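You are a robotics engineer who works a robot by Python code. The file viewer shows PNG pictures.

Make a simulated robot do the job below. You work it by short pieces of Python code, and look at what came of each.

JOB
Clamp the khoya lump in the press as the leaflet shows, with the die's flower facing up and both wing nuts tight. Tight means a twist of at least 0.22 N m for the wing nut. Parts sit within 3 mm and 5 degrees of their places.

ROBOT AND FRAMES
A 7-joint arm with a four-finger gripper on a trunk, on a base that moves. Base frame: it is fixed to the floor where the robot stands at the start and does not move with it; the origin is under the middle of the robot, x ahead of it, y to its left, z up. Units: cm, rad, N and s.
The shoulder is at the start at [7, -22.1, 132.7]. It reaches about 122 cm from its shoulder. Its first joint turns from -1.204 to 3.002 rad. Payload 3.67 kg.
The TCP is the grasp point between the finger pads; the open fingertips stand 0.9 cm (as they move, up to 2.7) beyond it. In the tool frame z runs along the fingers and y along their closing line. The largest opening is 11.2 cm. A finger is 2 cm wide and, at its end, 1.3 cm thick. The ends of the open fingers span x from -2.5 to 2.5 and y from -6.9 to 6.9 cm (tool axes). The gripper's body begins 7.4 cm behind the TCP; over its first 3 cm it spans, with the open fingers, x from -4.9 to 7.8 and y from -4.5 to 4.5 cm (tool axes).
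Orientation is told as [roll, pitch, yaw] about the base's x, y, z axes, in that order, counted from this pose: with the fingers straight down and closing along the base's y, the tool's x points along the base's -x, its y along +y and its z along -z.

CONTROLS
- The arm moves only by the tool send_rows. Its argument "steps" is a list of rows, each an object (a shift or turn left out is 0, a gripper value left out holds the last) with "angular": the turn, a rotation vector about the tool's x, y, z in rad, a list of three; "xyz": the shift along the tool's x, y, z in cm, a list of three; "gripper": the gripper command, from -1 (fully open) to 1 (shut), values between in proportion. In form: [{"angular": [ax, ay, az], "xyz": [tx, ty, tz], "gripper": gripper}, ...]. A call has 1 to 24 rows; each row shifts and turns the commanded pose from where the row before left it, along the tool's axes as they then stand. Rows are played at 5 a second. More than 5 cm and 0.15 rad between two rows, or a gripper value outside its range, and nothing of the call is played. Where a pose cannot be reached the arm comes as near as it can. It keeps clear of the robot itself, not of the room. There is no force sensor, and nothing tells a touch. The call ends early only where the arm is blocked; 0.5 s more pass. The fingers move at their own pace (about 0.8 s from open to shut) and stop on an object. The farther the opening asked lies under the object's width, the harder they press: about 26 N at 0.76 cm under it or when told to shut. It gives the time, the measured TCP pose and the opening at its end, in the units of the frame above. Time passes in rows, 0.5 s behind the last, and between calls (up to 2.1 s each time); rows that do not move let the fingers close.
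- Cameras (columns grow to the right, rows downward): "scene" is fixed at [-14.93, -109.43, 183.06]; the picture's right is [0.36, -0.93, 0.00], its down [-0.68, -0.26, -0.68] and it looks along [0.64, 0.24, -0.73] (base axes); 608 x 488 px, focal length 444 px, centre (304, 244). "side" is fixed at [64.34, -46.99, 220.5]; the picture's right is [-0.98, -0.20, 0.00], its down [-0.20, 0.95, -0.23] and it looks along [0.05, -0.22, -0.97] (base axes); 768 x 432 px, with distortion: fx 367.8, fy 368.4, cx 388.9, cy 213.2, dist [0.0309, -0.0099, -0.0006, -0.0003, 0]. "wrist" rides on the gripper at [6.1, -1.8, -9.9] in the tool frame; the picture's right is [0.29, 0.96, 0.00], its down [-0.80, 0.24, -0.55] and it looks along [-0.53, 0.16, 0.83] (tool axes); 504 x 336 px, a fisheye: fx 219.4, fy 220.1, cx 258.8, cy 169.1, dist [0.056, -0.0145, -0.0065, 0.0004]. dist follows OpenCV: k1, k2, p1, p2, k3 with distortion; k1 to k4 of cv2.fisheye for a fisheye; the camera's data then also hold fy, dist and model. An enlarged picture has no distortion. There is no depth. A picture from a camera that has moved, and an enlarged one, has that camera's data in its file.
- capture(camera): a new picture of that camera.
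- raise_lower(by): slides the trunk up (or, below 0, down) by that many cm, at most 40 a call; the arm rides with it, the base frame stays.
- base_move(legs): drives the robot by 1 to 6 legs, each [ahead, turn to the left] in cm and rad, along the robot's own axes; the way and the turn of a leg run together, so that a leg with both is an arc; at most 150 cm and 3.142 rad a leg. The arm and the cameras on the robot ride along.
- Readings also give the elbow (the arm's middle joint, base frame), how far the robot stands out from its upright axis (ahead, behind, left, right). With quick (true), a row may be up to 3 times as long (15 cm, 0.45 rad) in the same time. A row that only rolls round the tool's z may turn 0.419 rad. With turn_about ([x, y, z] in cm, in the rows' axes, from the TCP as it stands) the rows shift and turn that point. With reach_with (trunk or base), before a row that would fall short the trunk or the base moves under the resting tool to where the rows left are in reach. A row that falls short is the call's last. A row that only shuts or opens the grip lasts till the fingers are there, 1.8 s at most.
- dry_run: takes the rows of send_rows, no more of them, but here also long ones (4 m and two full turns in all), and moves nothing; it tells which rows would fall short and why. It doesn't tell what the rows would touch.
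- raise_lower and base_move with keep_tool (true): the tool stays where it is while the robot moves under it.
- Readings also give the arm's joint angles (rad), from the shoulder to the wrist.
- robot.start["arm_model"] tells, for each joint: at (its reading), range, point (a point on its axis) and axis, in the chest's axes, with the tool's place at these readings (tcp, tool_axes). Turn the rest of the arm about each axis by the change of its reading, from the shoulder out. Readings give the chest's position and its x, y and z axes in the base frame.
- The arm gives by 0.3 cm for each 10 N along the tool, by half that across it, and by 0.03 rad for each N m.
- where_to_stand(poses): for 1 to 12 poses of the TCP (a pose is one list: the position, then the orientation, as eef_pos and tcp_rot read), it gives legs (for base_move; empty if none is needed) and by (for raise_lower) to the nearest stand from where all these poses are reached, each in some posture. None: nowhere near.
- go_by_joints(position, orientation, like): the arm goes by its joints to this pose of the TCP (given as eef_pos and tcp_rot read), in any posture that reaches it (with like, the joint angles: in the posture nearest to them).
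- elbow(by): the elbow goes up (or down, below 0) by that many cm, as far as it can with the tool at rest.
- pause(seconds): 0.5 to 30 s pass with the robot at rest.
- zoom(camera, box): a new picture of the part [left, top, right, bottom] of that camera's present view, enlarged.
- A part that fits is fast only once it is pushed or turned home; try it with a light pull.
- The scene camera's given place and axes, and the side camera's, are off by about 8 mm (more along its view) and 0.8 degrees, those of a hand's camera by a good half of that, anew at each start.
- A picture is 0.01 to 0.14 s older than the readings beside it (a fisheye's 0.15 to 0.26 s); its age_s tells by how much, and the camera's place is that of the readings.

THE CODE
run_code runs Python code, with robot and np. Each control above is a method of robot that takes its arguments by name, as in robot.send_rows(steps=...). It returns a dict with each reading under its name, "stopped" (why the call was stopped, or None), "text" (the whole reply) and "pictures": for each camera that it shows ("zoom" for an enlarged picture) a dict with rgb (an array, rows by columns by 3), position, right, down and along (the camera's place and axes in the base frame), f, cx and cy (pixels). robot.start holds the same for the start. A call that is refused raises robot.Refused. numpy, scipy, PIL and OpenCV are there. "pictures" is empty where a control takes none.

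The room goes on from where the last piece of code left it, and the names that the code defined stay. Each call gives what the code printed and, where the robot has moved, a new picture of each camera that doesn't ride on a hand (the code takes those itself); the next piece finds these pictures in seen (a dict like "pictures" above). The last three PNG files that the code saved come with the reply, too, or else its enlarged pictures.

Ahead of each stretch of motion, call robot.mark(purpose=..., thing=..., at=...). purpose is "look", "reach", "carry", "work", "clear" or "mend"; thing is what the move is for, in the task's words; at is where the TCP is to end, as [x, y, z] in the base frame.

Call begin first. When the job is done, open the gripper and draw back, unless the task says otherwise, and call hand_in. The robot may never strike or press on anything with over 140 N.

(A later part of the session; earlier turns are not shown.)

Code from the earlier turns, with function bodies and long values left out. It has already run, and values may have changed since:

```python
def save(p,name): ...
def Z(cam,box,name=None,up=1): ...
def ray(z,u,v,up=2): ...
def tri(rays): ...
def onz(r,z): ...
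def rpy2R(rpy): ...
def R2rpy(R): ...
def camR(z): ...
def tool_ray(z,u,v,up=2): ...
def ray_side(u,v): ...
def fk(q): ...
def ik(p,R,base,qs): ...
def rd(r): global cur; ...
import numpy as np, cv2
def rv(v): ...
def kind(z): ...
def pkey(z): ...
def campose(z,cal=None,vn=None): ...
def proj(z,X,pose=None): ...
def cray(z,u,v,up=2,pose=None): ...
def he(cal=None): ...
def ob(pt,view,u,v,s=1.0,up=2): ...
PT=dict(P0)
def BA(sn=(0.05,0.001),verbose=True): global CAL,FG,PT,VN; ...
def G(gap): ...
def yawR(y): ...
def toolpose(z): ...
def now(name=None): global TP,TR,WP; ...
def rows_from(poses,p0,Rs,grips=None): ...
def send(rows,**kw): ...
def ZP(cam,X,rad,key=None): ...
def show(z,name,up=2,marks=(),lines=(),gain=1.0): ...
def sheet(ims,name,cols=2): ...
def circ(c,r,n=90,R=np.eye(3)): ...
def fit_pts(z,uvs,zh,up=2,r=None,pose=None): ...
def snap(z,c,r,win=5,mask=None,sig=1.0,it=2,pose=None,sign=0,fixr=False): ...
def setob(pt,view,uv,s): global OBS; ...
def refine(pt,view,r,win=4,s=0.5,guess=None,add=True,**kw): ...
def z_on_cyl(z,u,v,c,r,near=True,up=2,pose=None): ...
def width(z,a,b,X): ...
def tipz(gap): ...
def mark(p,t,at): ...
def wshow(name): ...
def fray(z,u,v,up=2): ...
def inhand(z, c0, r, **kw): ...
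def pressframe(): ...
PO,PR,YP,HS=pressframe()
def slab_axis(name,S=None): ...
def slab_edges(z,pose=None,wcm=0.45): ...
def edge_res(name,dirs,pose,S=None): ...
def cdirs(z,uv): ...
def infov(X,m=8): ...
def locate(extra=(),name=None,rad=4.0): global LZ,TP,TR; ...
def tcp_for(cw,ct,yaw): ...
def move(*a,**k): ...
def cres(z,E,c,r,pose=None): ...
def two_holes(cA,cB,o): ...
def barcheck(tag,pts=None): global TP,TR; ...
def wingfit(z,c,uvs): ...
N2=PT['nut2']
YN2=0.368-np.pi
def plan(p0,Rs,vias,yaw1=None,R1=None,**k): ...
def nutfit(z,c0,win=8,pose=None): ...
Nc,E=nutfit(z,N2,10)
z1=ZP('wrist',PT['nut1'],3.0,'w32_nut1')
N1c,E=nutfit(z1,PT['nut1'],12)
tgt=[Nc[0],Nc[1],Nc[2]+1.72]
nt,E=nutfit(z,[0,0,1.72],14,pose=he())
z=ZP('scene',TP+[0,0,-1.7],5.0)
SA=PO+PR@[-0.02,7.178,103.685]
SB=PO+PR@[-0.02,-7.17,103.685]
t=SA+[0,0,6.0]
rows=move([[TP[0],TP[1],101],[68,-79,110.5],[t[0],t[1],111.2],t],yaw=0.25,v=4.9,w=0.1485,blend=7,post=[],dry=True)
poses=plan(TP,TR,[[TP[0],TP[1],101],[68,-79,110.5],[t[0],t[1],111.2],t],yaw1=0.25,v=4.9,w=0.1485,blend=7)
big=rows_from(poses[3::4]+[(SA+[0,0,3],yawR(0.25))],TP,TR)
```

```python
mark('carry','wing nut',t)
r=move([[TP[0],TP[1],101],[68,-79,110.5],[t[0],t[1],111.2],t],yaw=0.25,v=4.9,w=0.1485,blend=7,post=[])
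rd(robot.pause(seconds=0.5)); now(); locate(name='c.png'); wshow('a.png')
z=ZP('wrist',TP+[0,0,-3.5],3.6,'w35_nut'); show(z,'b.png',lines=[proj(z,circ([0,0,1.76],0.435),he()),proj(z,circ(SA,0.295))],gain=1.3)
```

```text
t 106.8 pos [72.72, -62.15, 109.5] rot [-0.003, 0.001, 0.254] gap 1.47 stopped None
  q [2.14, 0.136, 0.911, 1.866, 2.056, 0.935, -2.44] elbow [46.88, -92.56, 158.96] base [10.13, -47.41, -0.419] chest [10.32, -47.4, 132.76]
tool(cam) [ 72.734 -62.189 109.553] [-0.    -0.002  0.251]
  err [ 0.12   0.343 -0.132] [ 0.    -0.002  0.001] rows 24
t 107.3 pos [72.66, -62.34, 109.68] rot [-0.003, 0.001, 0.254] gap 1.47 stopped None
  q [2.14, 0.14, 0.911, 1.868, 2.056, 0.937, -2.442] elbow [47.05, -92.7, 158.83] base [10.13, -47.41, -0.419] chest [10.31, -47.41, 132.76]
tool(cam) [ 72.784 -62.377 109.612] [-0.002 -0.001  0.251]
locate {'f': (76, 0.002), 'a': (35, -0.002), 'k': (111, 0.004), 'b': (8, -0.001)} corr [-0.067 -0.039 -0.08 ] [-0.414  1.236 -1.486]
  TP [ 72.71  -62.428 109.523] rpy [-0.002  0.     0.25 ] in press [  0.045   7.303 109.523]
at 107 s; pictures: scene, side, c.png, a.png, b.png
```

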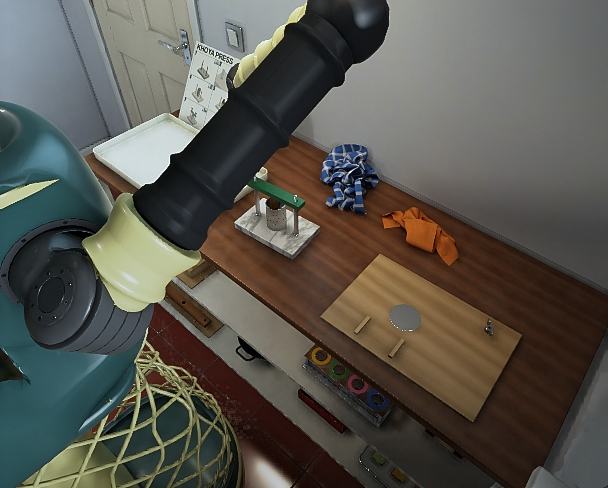

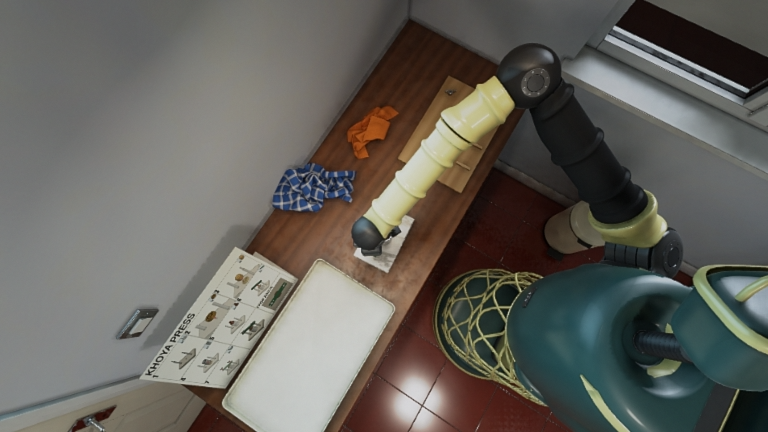

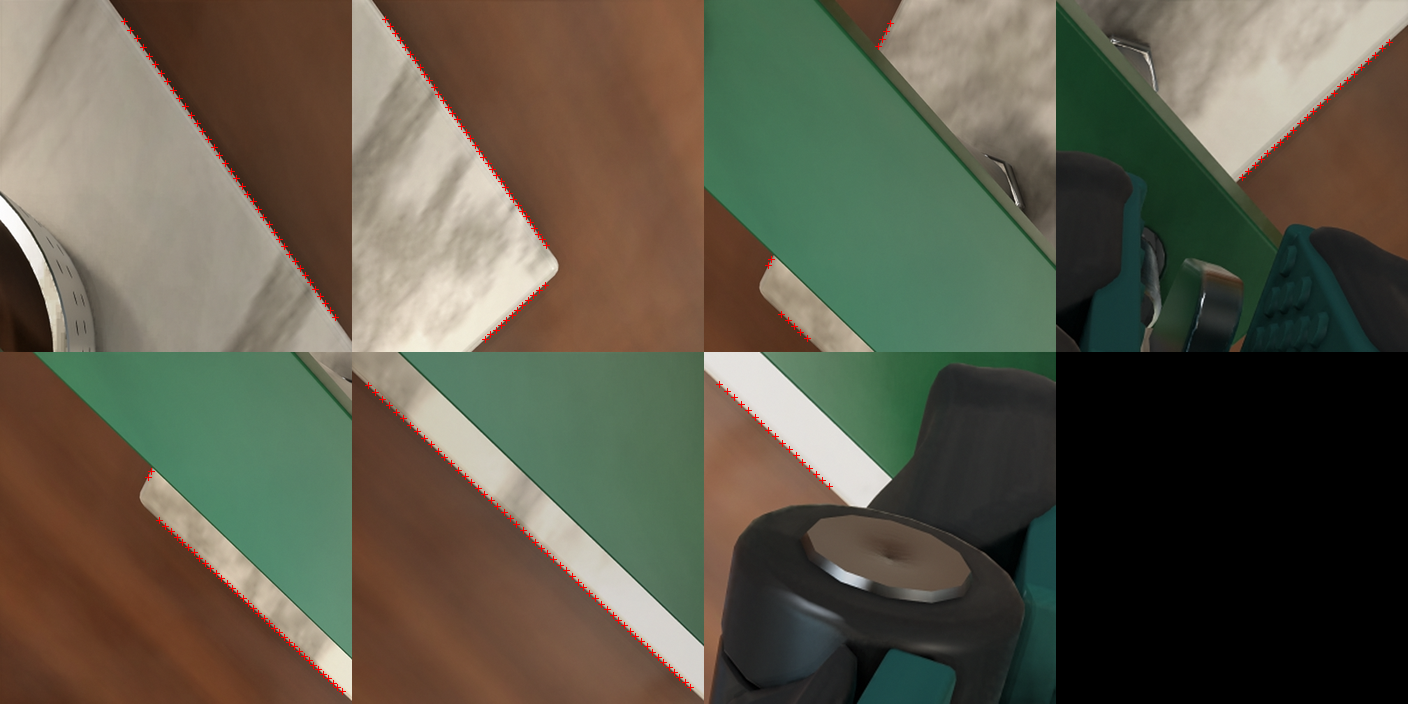

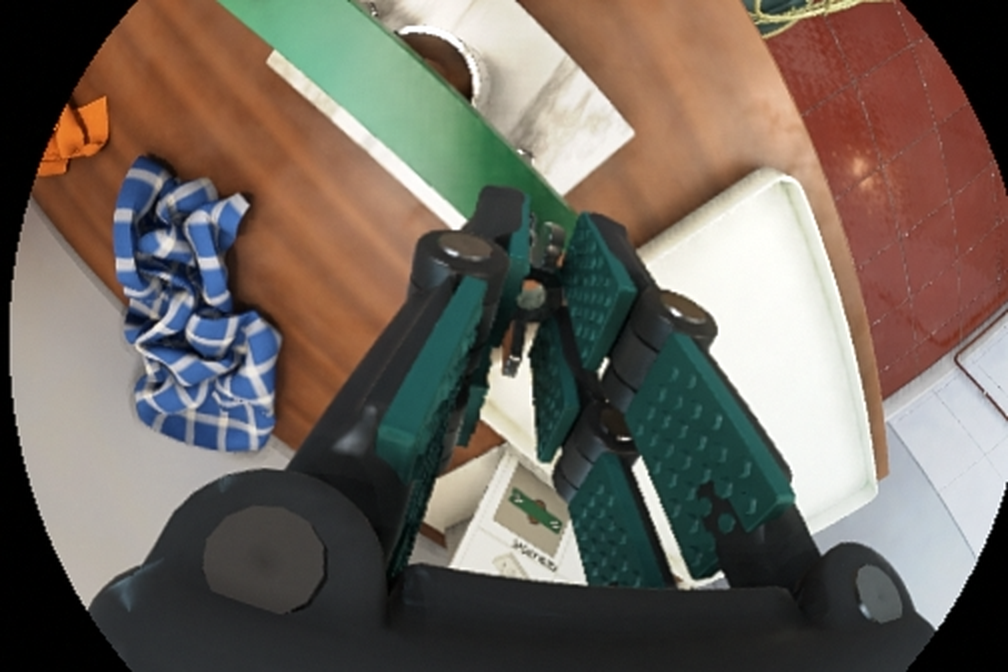

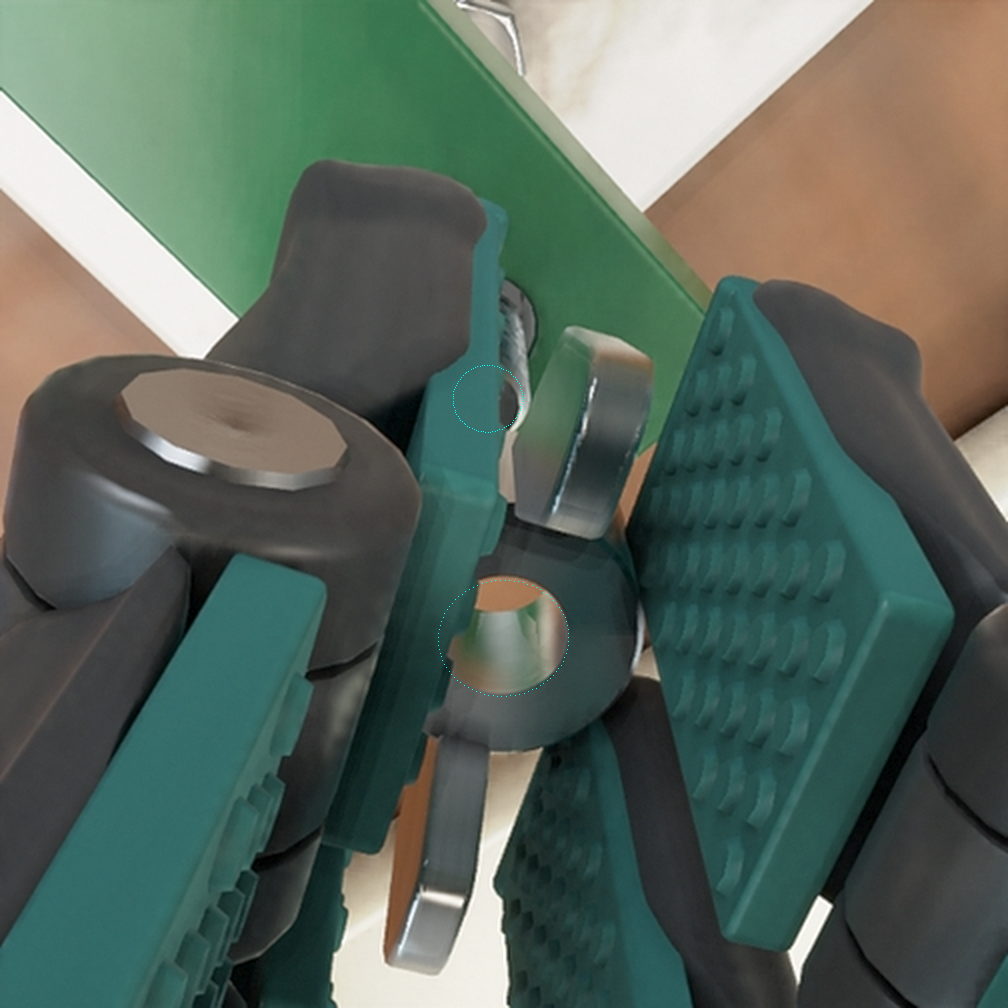

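```python
z=ZP('wrist',SA,0.9,'w35_A'); a=show(z,None,1.5,lines=[proj(z,circ(SA,0.295)),proj(z,circ(SA-[0,0,0.17],0.4))],gain=1.3)
print(proj(WP,SB))
z2=ZP('wrist',TP+TR@[0,0,1.76],1.1,'w35_bore'); b=show(z2,None,1.5,lines=[proj(z2,circ([0,0,1.78],0.435),he())],gain=1.3)
sheet([a,b],'a.png')
```

```text
[116.051 -12.408]
at 107 s; pictures: a.png
```

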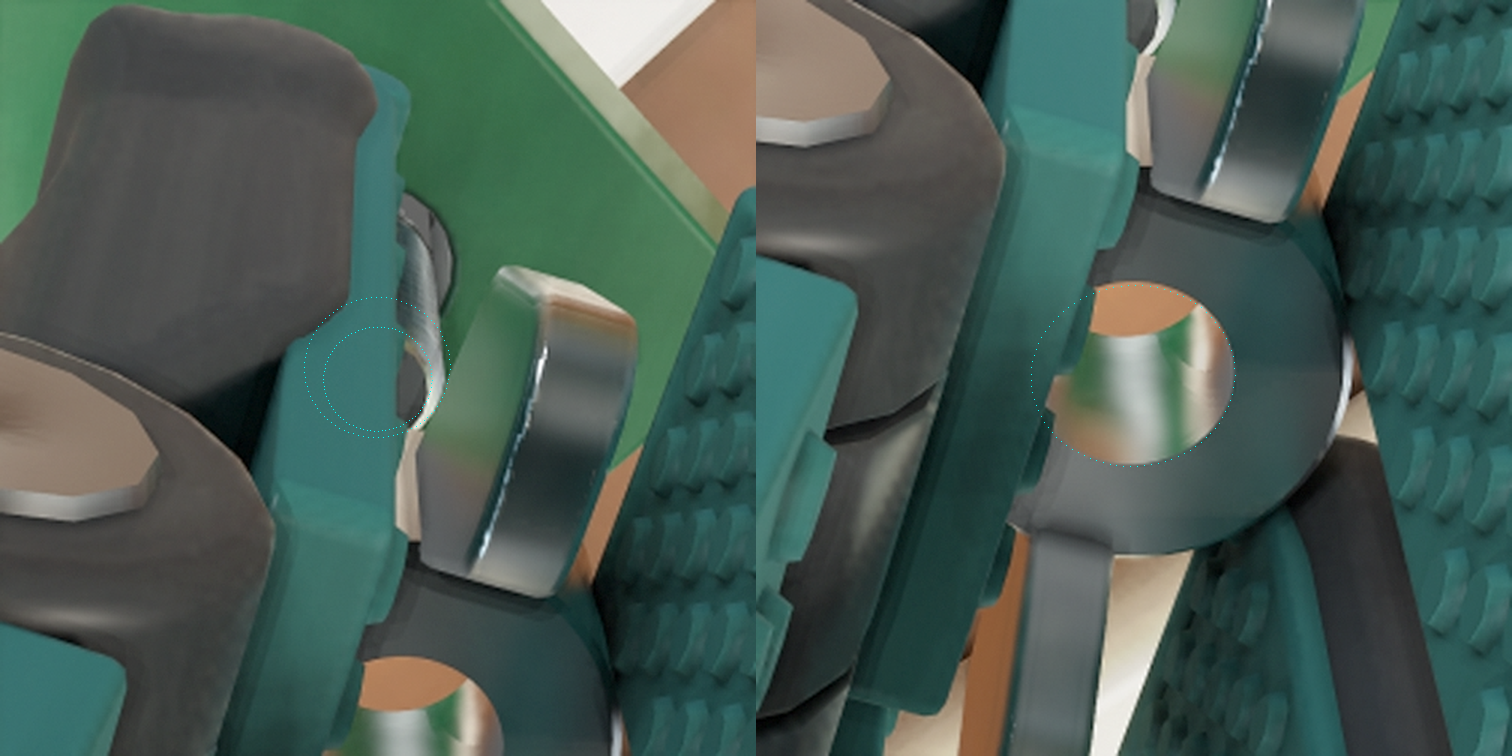

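```python
c,rr,e=fit_pts(z,[(410,352),(424,370),(427,392),(418,412),(403,424)],103.685,up=1.5,r=0.295); print(PR.T@(c-PO),e)
SAy=0.3*SA+0.7*c
nb=np.array([0.0,0.0,3.05])
t=SAy+[0,0,0.25]-TR@nb
mark('carry','wing nut',t)
r=move([t],R1=TR,v=1.0)
locate(); print('nut bottom - stud',PR.T@(TP+TR@nb-SAy))
z=ZP('wrist',TP+[0,0,-3.0],2.6,'w36_nut'); show(z,'b.png',lines=[proj(z,circ([0,0,1.78],0.435),he()),proj(z,circ(SAy,0.295)),proj(z,circ(SAy-[0,0,1.75],0.4))],gain=1.3)
z=ZP('scene',SA+[0,0,0.5],4.5,'sc_nutA'); show(z,'c.png',gain=1.4,lines=[proj(z,circ(TP+TR@nb,0.93))])
```

```text
[  0.028   7.179 103.685] 0.010259951266461731
t 109.4 pos [72.43, -62.46, 107.04] rot [-0.003, 0.001, 0.254] gap 1.47 stopped None
  q [2.119, 0.124, 0.883, 1.869, 2.03, 0.901, -2.426] elbow [48.14, -92.27, 157.67] base [10.13, -47.41, -0.419] chest [10.31, -47.4, 132.73]
tool(cam) [ 72.604 -62.403 107.119] [-0.003 -0.002  0.253]
  err [-0.041  0.13   0.134] [-0.    -0.003  0.003] rows 6
locate {'f': (74, -0.001), 'a': (36, 0.0)} corr [-0.021 -0.112 -0.035] [-1.953  0.344 -0.78 ]
  TP [ 72.582 -62.539 107.075] rpy [-0.005 -0.001  0.252] in press [ -0.048   7.162 107.075]
nut bottom - stud [-0.051 -0.027  0.34 ]
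at 109 s; pictures: scene, side, b.png, c.png
```

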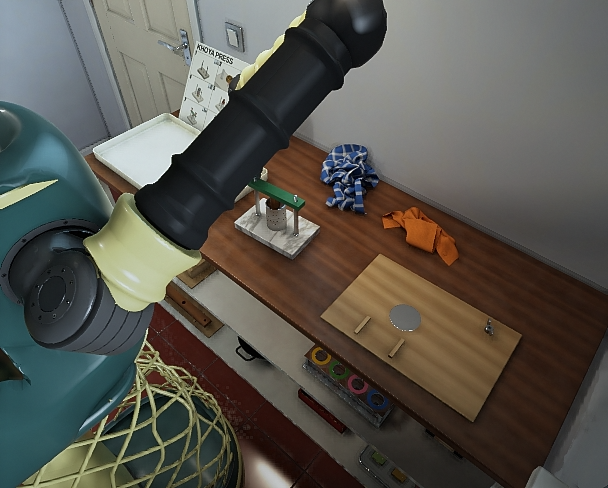

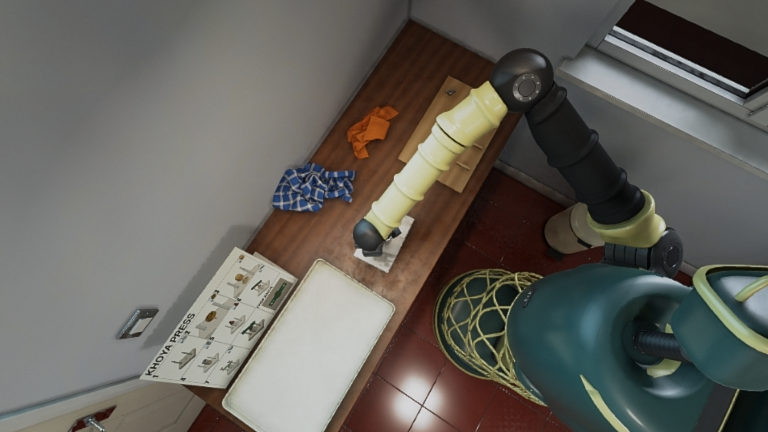

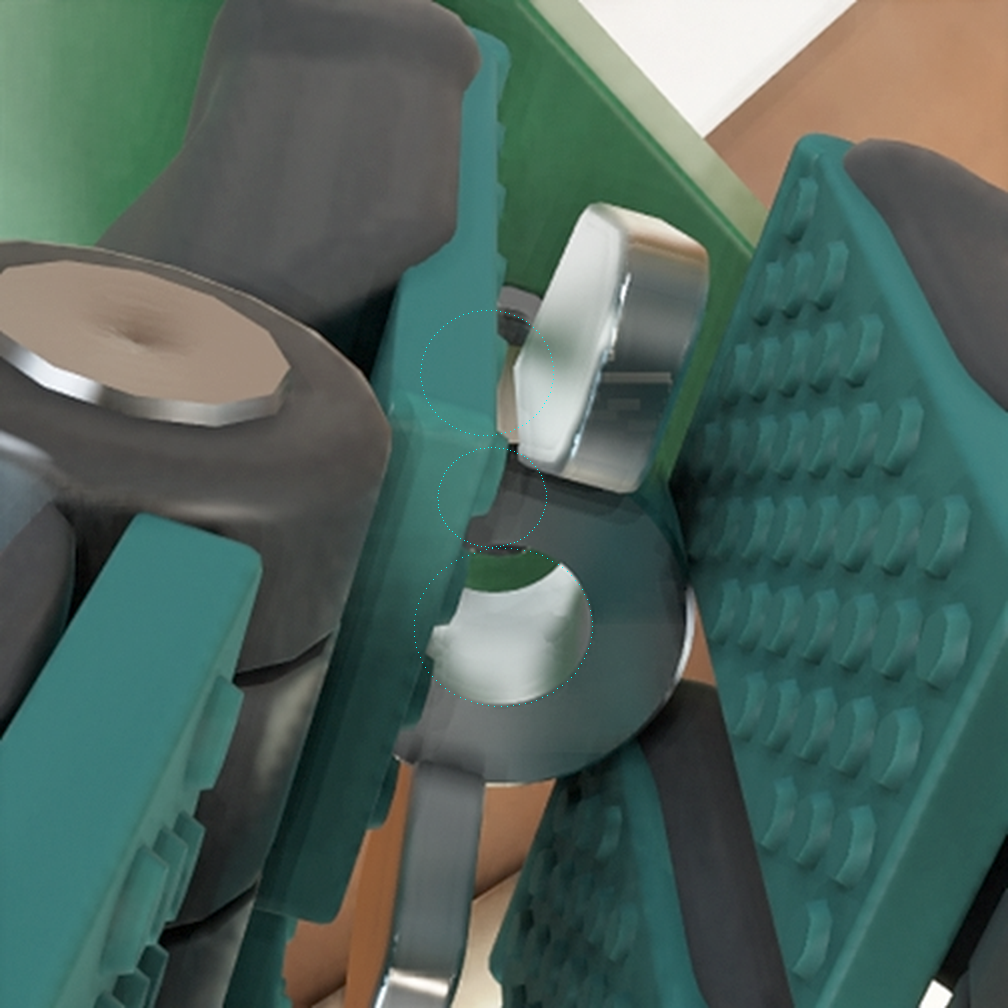

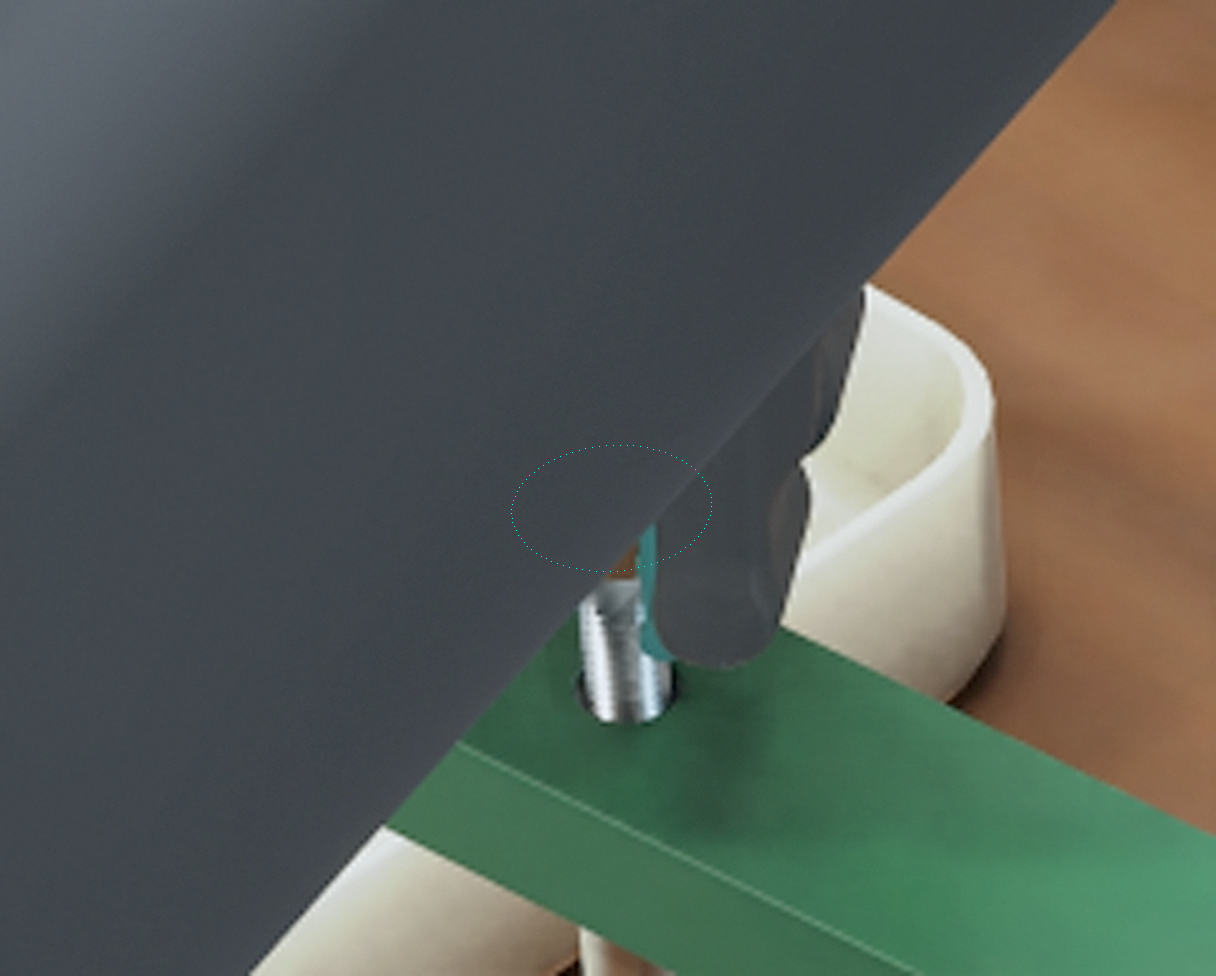

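```python
d=PR@[0.06,0.025,0]
t=TP+d+[0,0,-0.74]
mark('carry','wing nut',t)
r=move([TP+d+[0,0,-0.15],t],R1=TR,v=0.3,blend=0.05)
locate(); print('nut bottom - stud',PR.T@(TP+TR@nb-SAy))
z=ZP('wrist',TP+[0,0,-2.4],2.0,'w37_nut'); show(z,'b.png',lines=[proj(z,circ([0,0,1.78],0.435),he()),proj(z,circ(SAy,0.295))],gain=1.3)
```

```text
t 110.9 pos [72.63, -62.4, 106.29] rot [-0.003, 0.001, 0.254] gap 1.47 stopped None
  q [2.108, 0.12, 0.88, 1.866, 2.021, 0.894, -2.421] elbow [48.35, -92.22, 157.18] base [10.13, -47.41, -0.419] chest [10.31, -47.39, 132.73]
tool(cam) [ 72.596 -62.558 106.219] [-0.    -0.002  0.252]
  err [-0.051 -0.027 -0.117] [ 0.004  0.001 -0.001] rows 6
locate {'f': (73, -0.0), 'a': (38, 0.001)} corr [-0.002  0.021  0.007] [ 0.283  0.121 -0.815]
  TP [ 72.595 -62.539 106.226] rpy [-0.    -0.002  0.251] in press [ -0.036   7.165 106.226]
nut bottom - stud [-0.046 -0.012 -0.509]
at 111 s; pictures: scene, side, b.png
```

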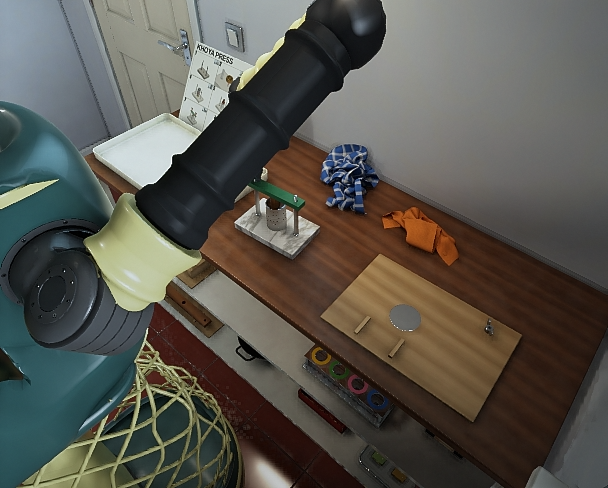

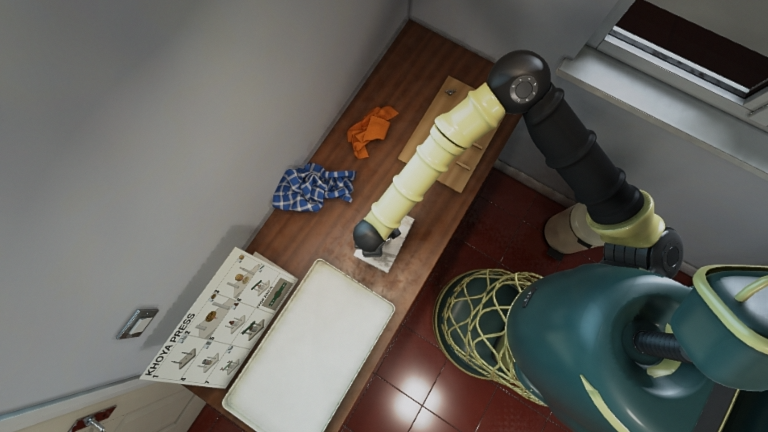

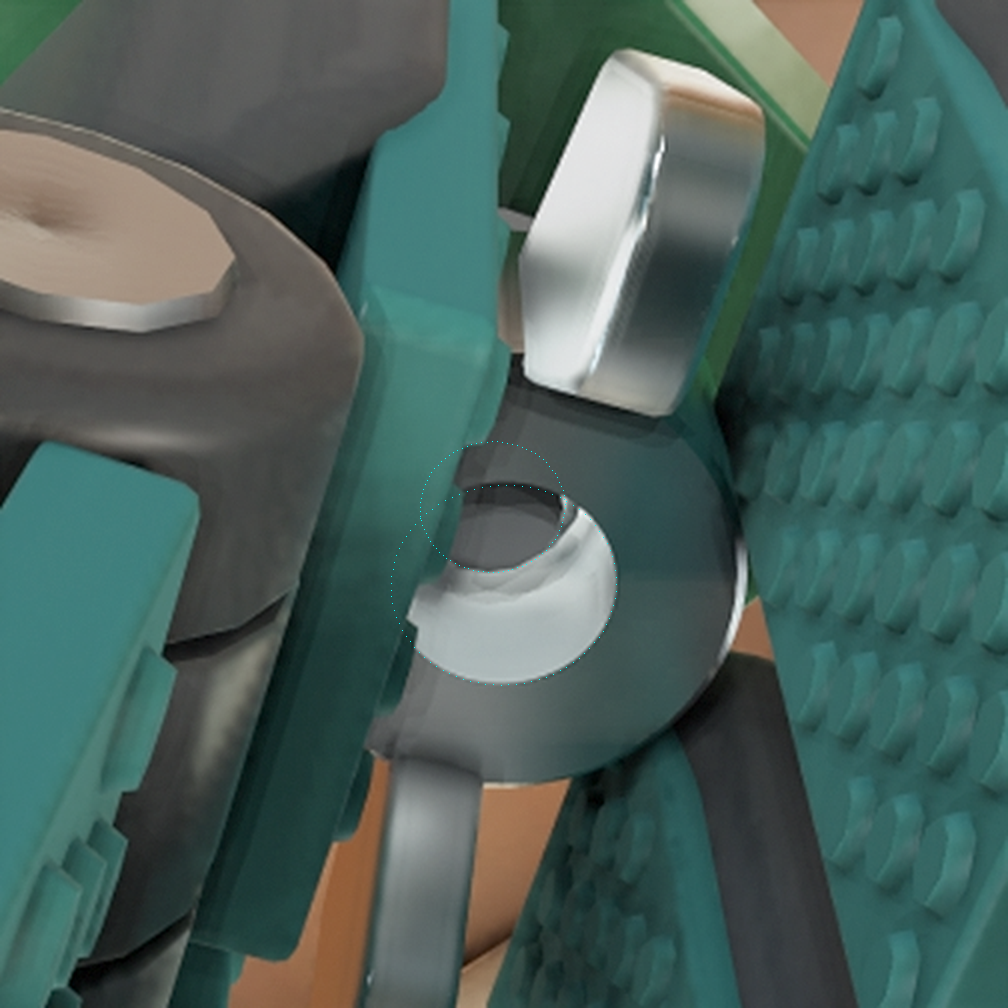

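```python
def studz(tag,name=None):
    z=ZP('wrist',TP+[0,0,-2.1],2.0,tag)
    if name: show(z,name,lines=[proj(z,circ([0,0,1.78],0.435),he()),proj(z,circ(SAy,0.295))],gain=1.3)
    return z
z0=TP[2]
mark('work','wing nut',TP+[0,0,-0.55])
r=send([{'xyz':[0,0,0.2]},{'xyz':[0,0,0.2]},{'xyz':[0,0,0.15]},{'xyz':[0,0,0]},{'xyz':[0,0,0]}]); now()
locate(); print('nut bottom - stud',PR.T@(TP+TR@nb-SAy),'moved',z0-TP[2])
z=studz('w38_nut','b.png')
```

```text
t 112.4 pos [72.61, -62.5, 105.65] rot [-0.003, -0.001, 0.254] gap 1.47 stopped None
  q [2.101, 0.119, 0.874, 1.866, 2.012, 0.888, -2.416] elbow [48.47, -92.23, 157.06] base [10.13, -47.41, -0.419] chest [10.32, -47.4, 132.74]
tool(cam) [ 72.594 -62.482 105.654] [-0.002 -0.003  0.251]
locate {'f': (73, 0.0), 'a': (34, 0.001)} corr [ 0.002 -0.034 -0.011] [-0.538  0.069 -0.528]
  TP [ 72.597 -62.524 105.641] rpy [-0.002 -0.003  0.251] in press [ -0.038   7.18  105.641]
nut bottom - stud [-0.041 -0.001 -1.094] moved 0.585186572558797
at 112 s; pictures: scene, side, b.png
```

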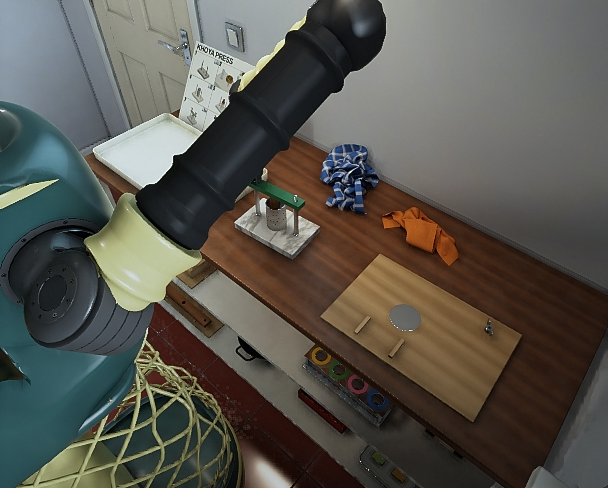

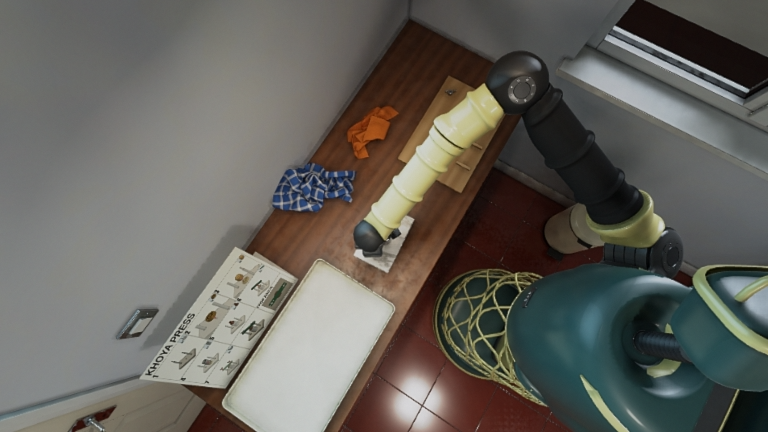

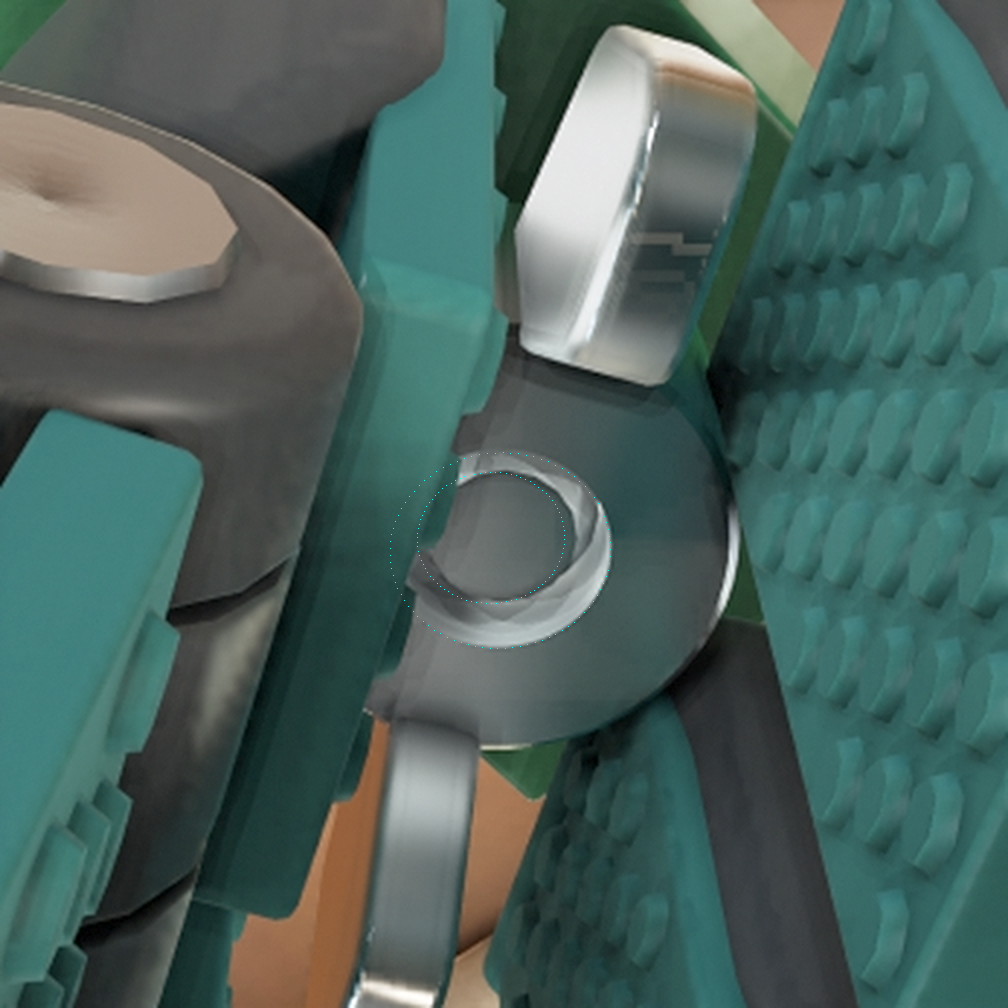

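```python
z0=TP[2]
mark('work','wing nut',TP+[0,0,-0.5])
r=send([{'xyz':[0,0,0.2]},{'xyz':[0,0,0.18]},{'xyz':[0,0,0.12]},{'xyz':[0,0,0]},{'xyz':[0,0,0]}]); now()
locate(); print('nut bottom - stud',PR.T@(TP+TR@nb-SAy),'moved',z0-TP[2])
z=studz('w39_nut','b.png')
z=ZP('scene',SA+[0,0,-0.5],4.5,'sc_nutA2'); show(z,'c.png',gain=1.4,lines=[proj(z,circ(TP+TR@nb,0.93))])
```

```text
t 113.5 pos [72.64, -62.3, 105.46] rot [-0.003, 0.001, 0.254] gap 1.47 stopped None
  q [2.098, 0.115, 0.874, 1.864, 2.009, 0.887, -2.414] elbow [48.53, -91.9, 156.67] base [10.13, -47.41, -0.419] chest [10.27, -47.39, 132.74]
tool(cam) [ 72.717 -62.336 105.43 ] [-0.003 -0.001  0.251]
locate {'f': (73, -0.001), 'a': (34, 0.001)} corr [-0.042 -0.074 -0.023] [-1.242  0.71  -1.011]
  TP [ 72.671 -62.428 105.399] rpy [-0.004  0.     0.25 ] in press [  0.008   7.293 105.399]
nut bottom - stud [-0.     0.104 -1.336] moved 0.2413012833427075
at 114 s; pictures: scene, side, b.png, c.png
```

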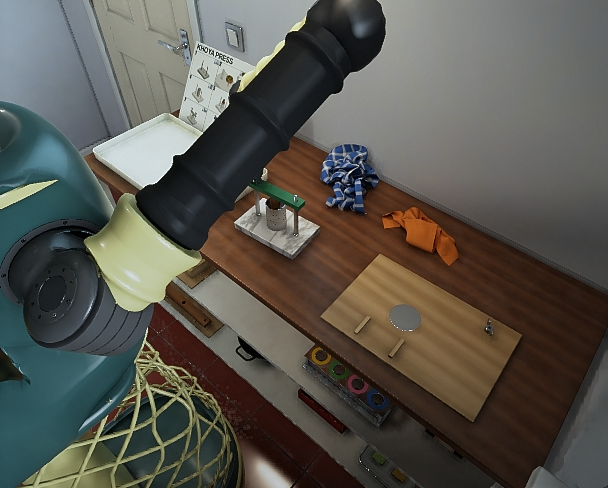

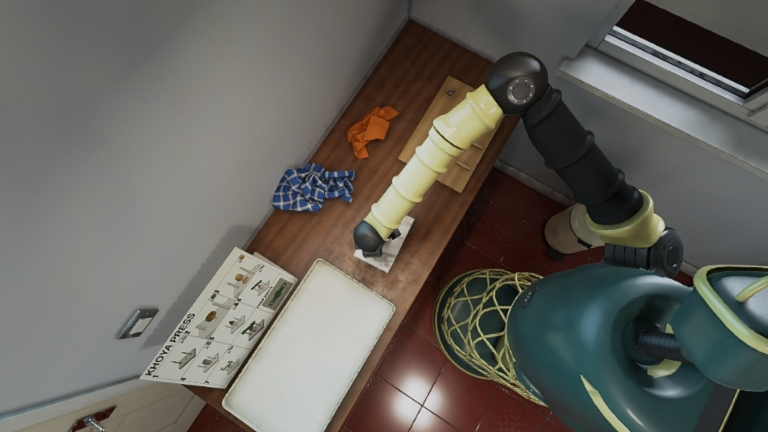

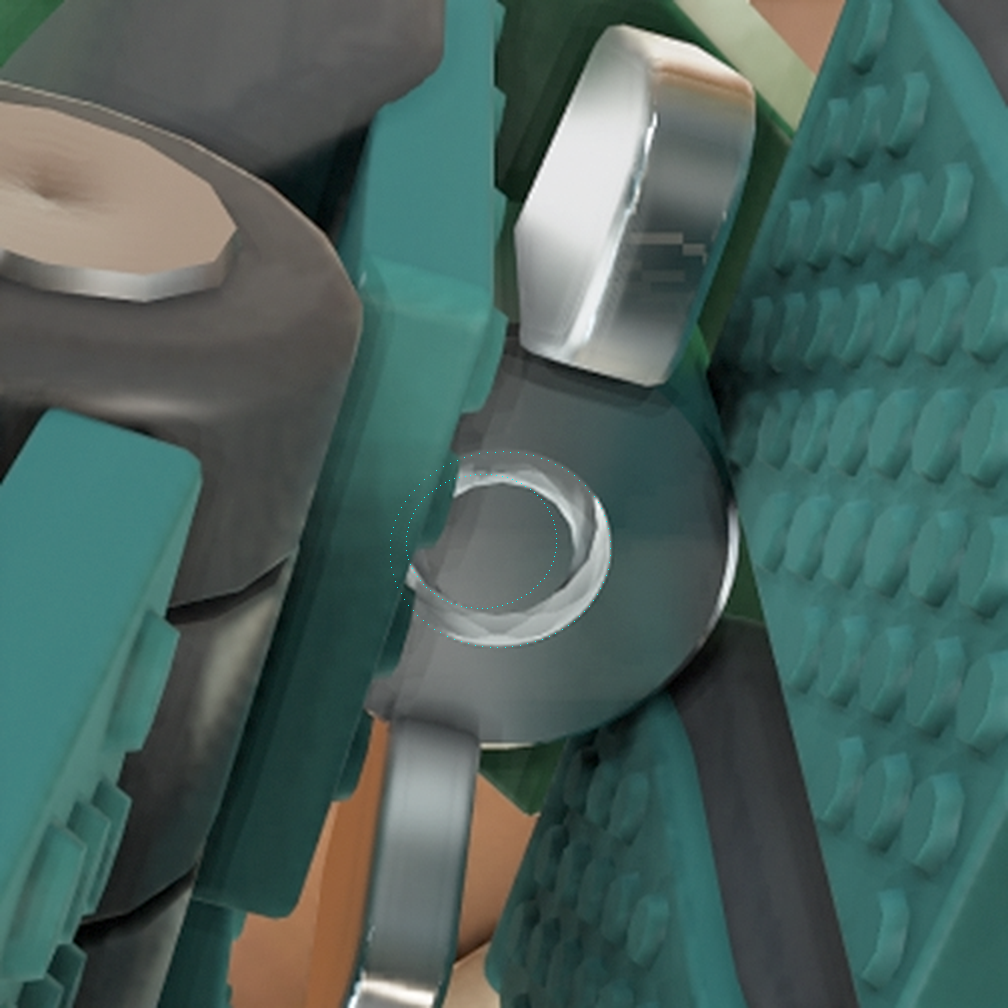

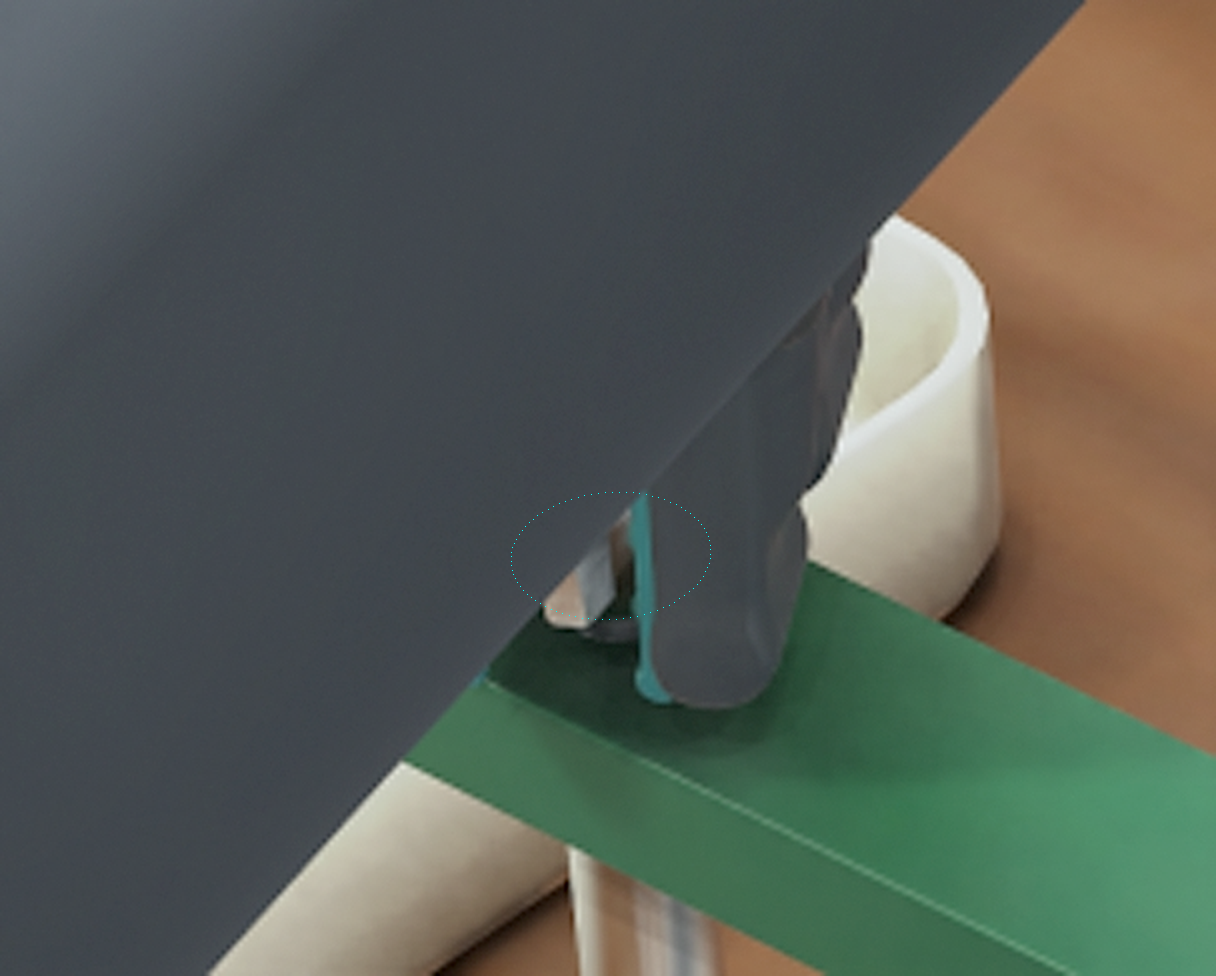

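```python
def rollrows(ang,wmax=0.40,dz=0.0,ease=2.0):
    for n in range(2,40):
        tt=np.linspace(0,1,2001); ta=min(0.5,ease/n); v=np.clip(np.minimum((tt[1:]+tt[:-1])/2,1-(tt[1:]+tt[:-1])/2)/ta,0,1); cs=np.r_[0,np.cumsum(v)]
        u=np.diff(np.interp(np.arange(n+1)/n,tt,cs/cs[-1]))
        if u.max()*abs(ang)<=wmax: break
    return [({'angular':[0,0,float(ang*a)],'xyz':[0,0,float(dz*a)]} if dz else {'angular':[0,0,float(ang*a)]}) for a in u]
REST=[{'xyz':[0,0,0]}]*2
mark('work','wing nut',TP)
YC=0.251
rows=rollrows(2.9,0.33)+REST
r=send(rows); YC-=2.9; YAW=YC; now(); locate(); print('nut bottom - stud',PR.T@(TP+TR@nb-SAy))
z=studz('w40_nut','b.png'); wshow('a.png')
z=ZP('scene',SA+[0,0,-0.5],4.5,'sc_nutA3'); show(z,'c.png',gain=1.4,lines=[proj(z,circ(TP+TR@nb,0.93))])
```

```text
t 116.2 pos [72.68, -62.36, 105.46] rot [-0.003, -0.002, -2.646] gap 1.47 stopped None
  q [2.297, -0.101, 0.627, 1.862, 2.438, 0.632, 0.197] elbow [47.79, -80.3, 164.71] base [10.13, -47.41, -0.419] chest [10.27, -47.38, 132.75]
tool(cam) [ 72.637 -62.328 105.533] [-0.002 -0.001 -2.649]
locate {'f': (20, 0.001), 'k': (100, 0.002)} corr [ 0.015 -0.004 -0.09 ] [ 0.371 -0.626  1.05 ]
  TP [ 72.663 -62.333 105.439] rpy [-0.002 -0.    -2.648] in press [ -0.026   7.382 105.439]
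nut bottom - stud [-0.044  0.207 -1.296]
at 116 s; pictures: scene, side, b.png, a.png, c.png
```

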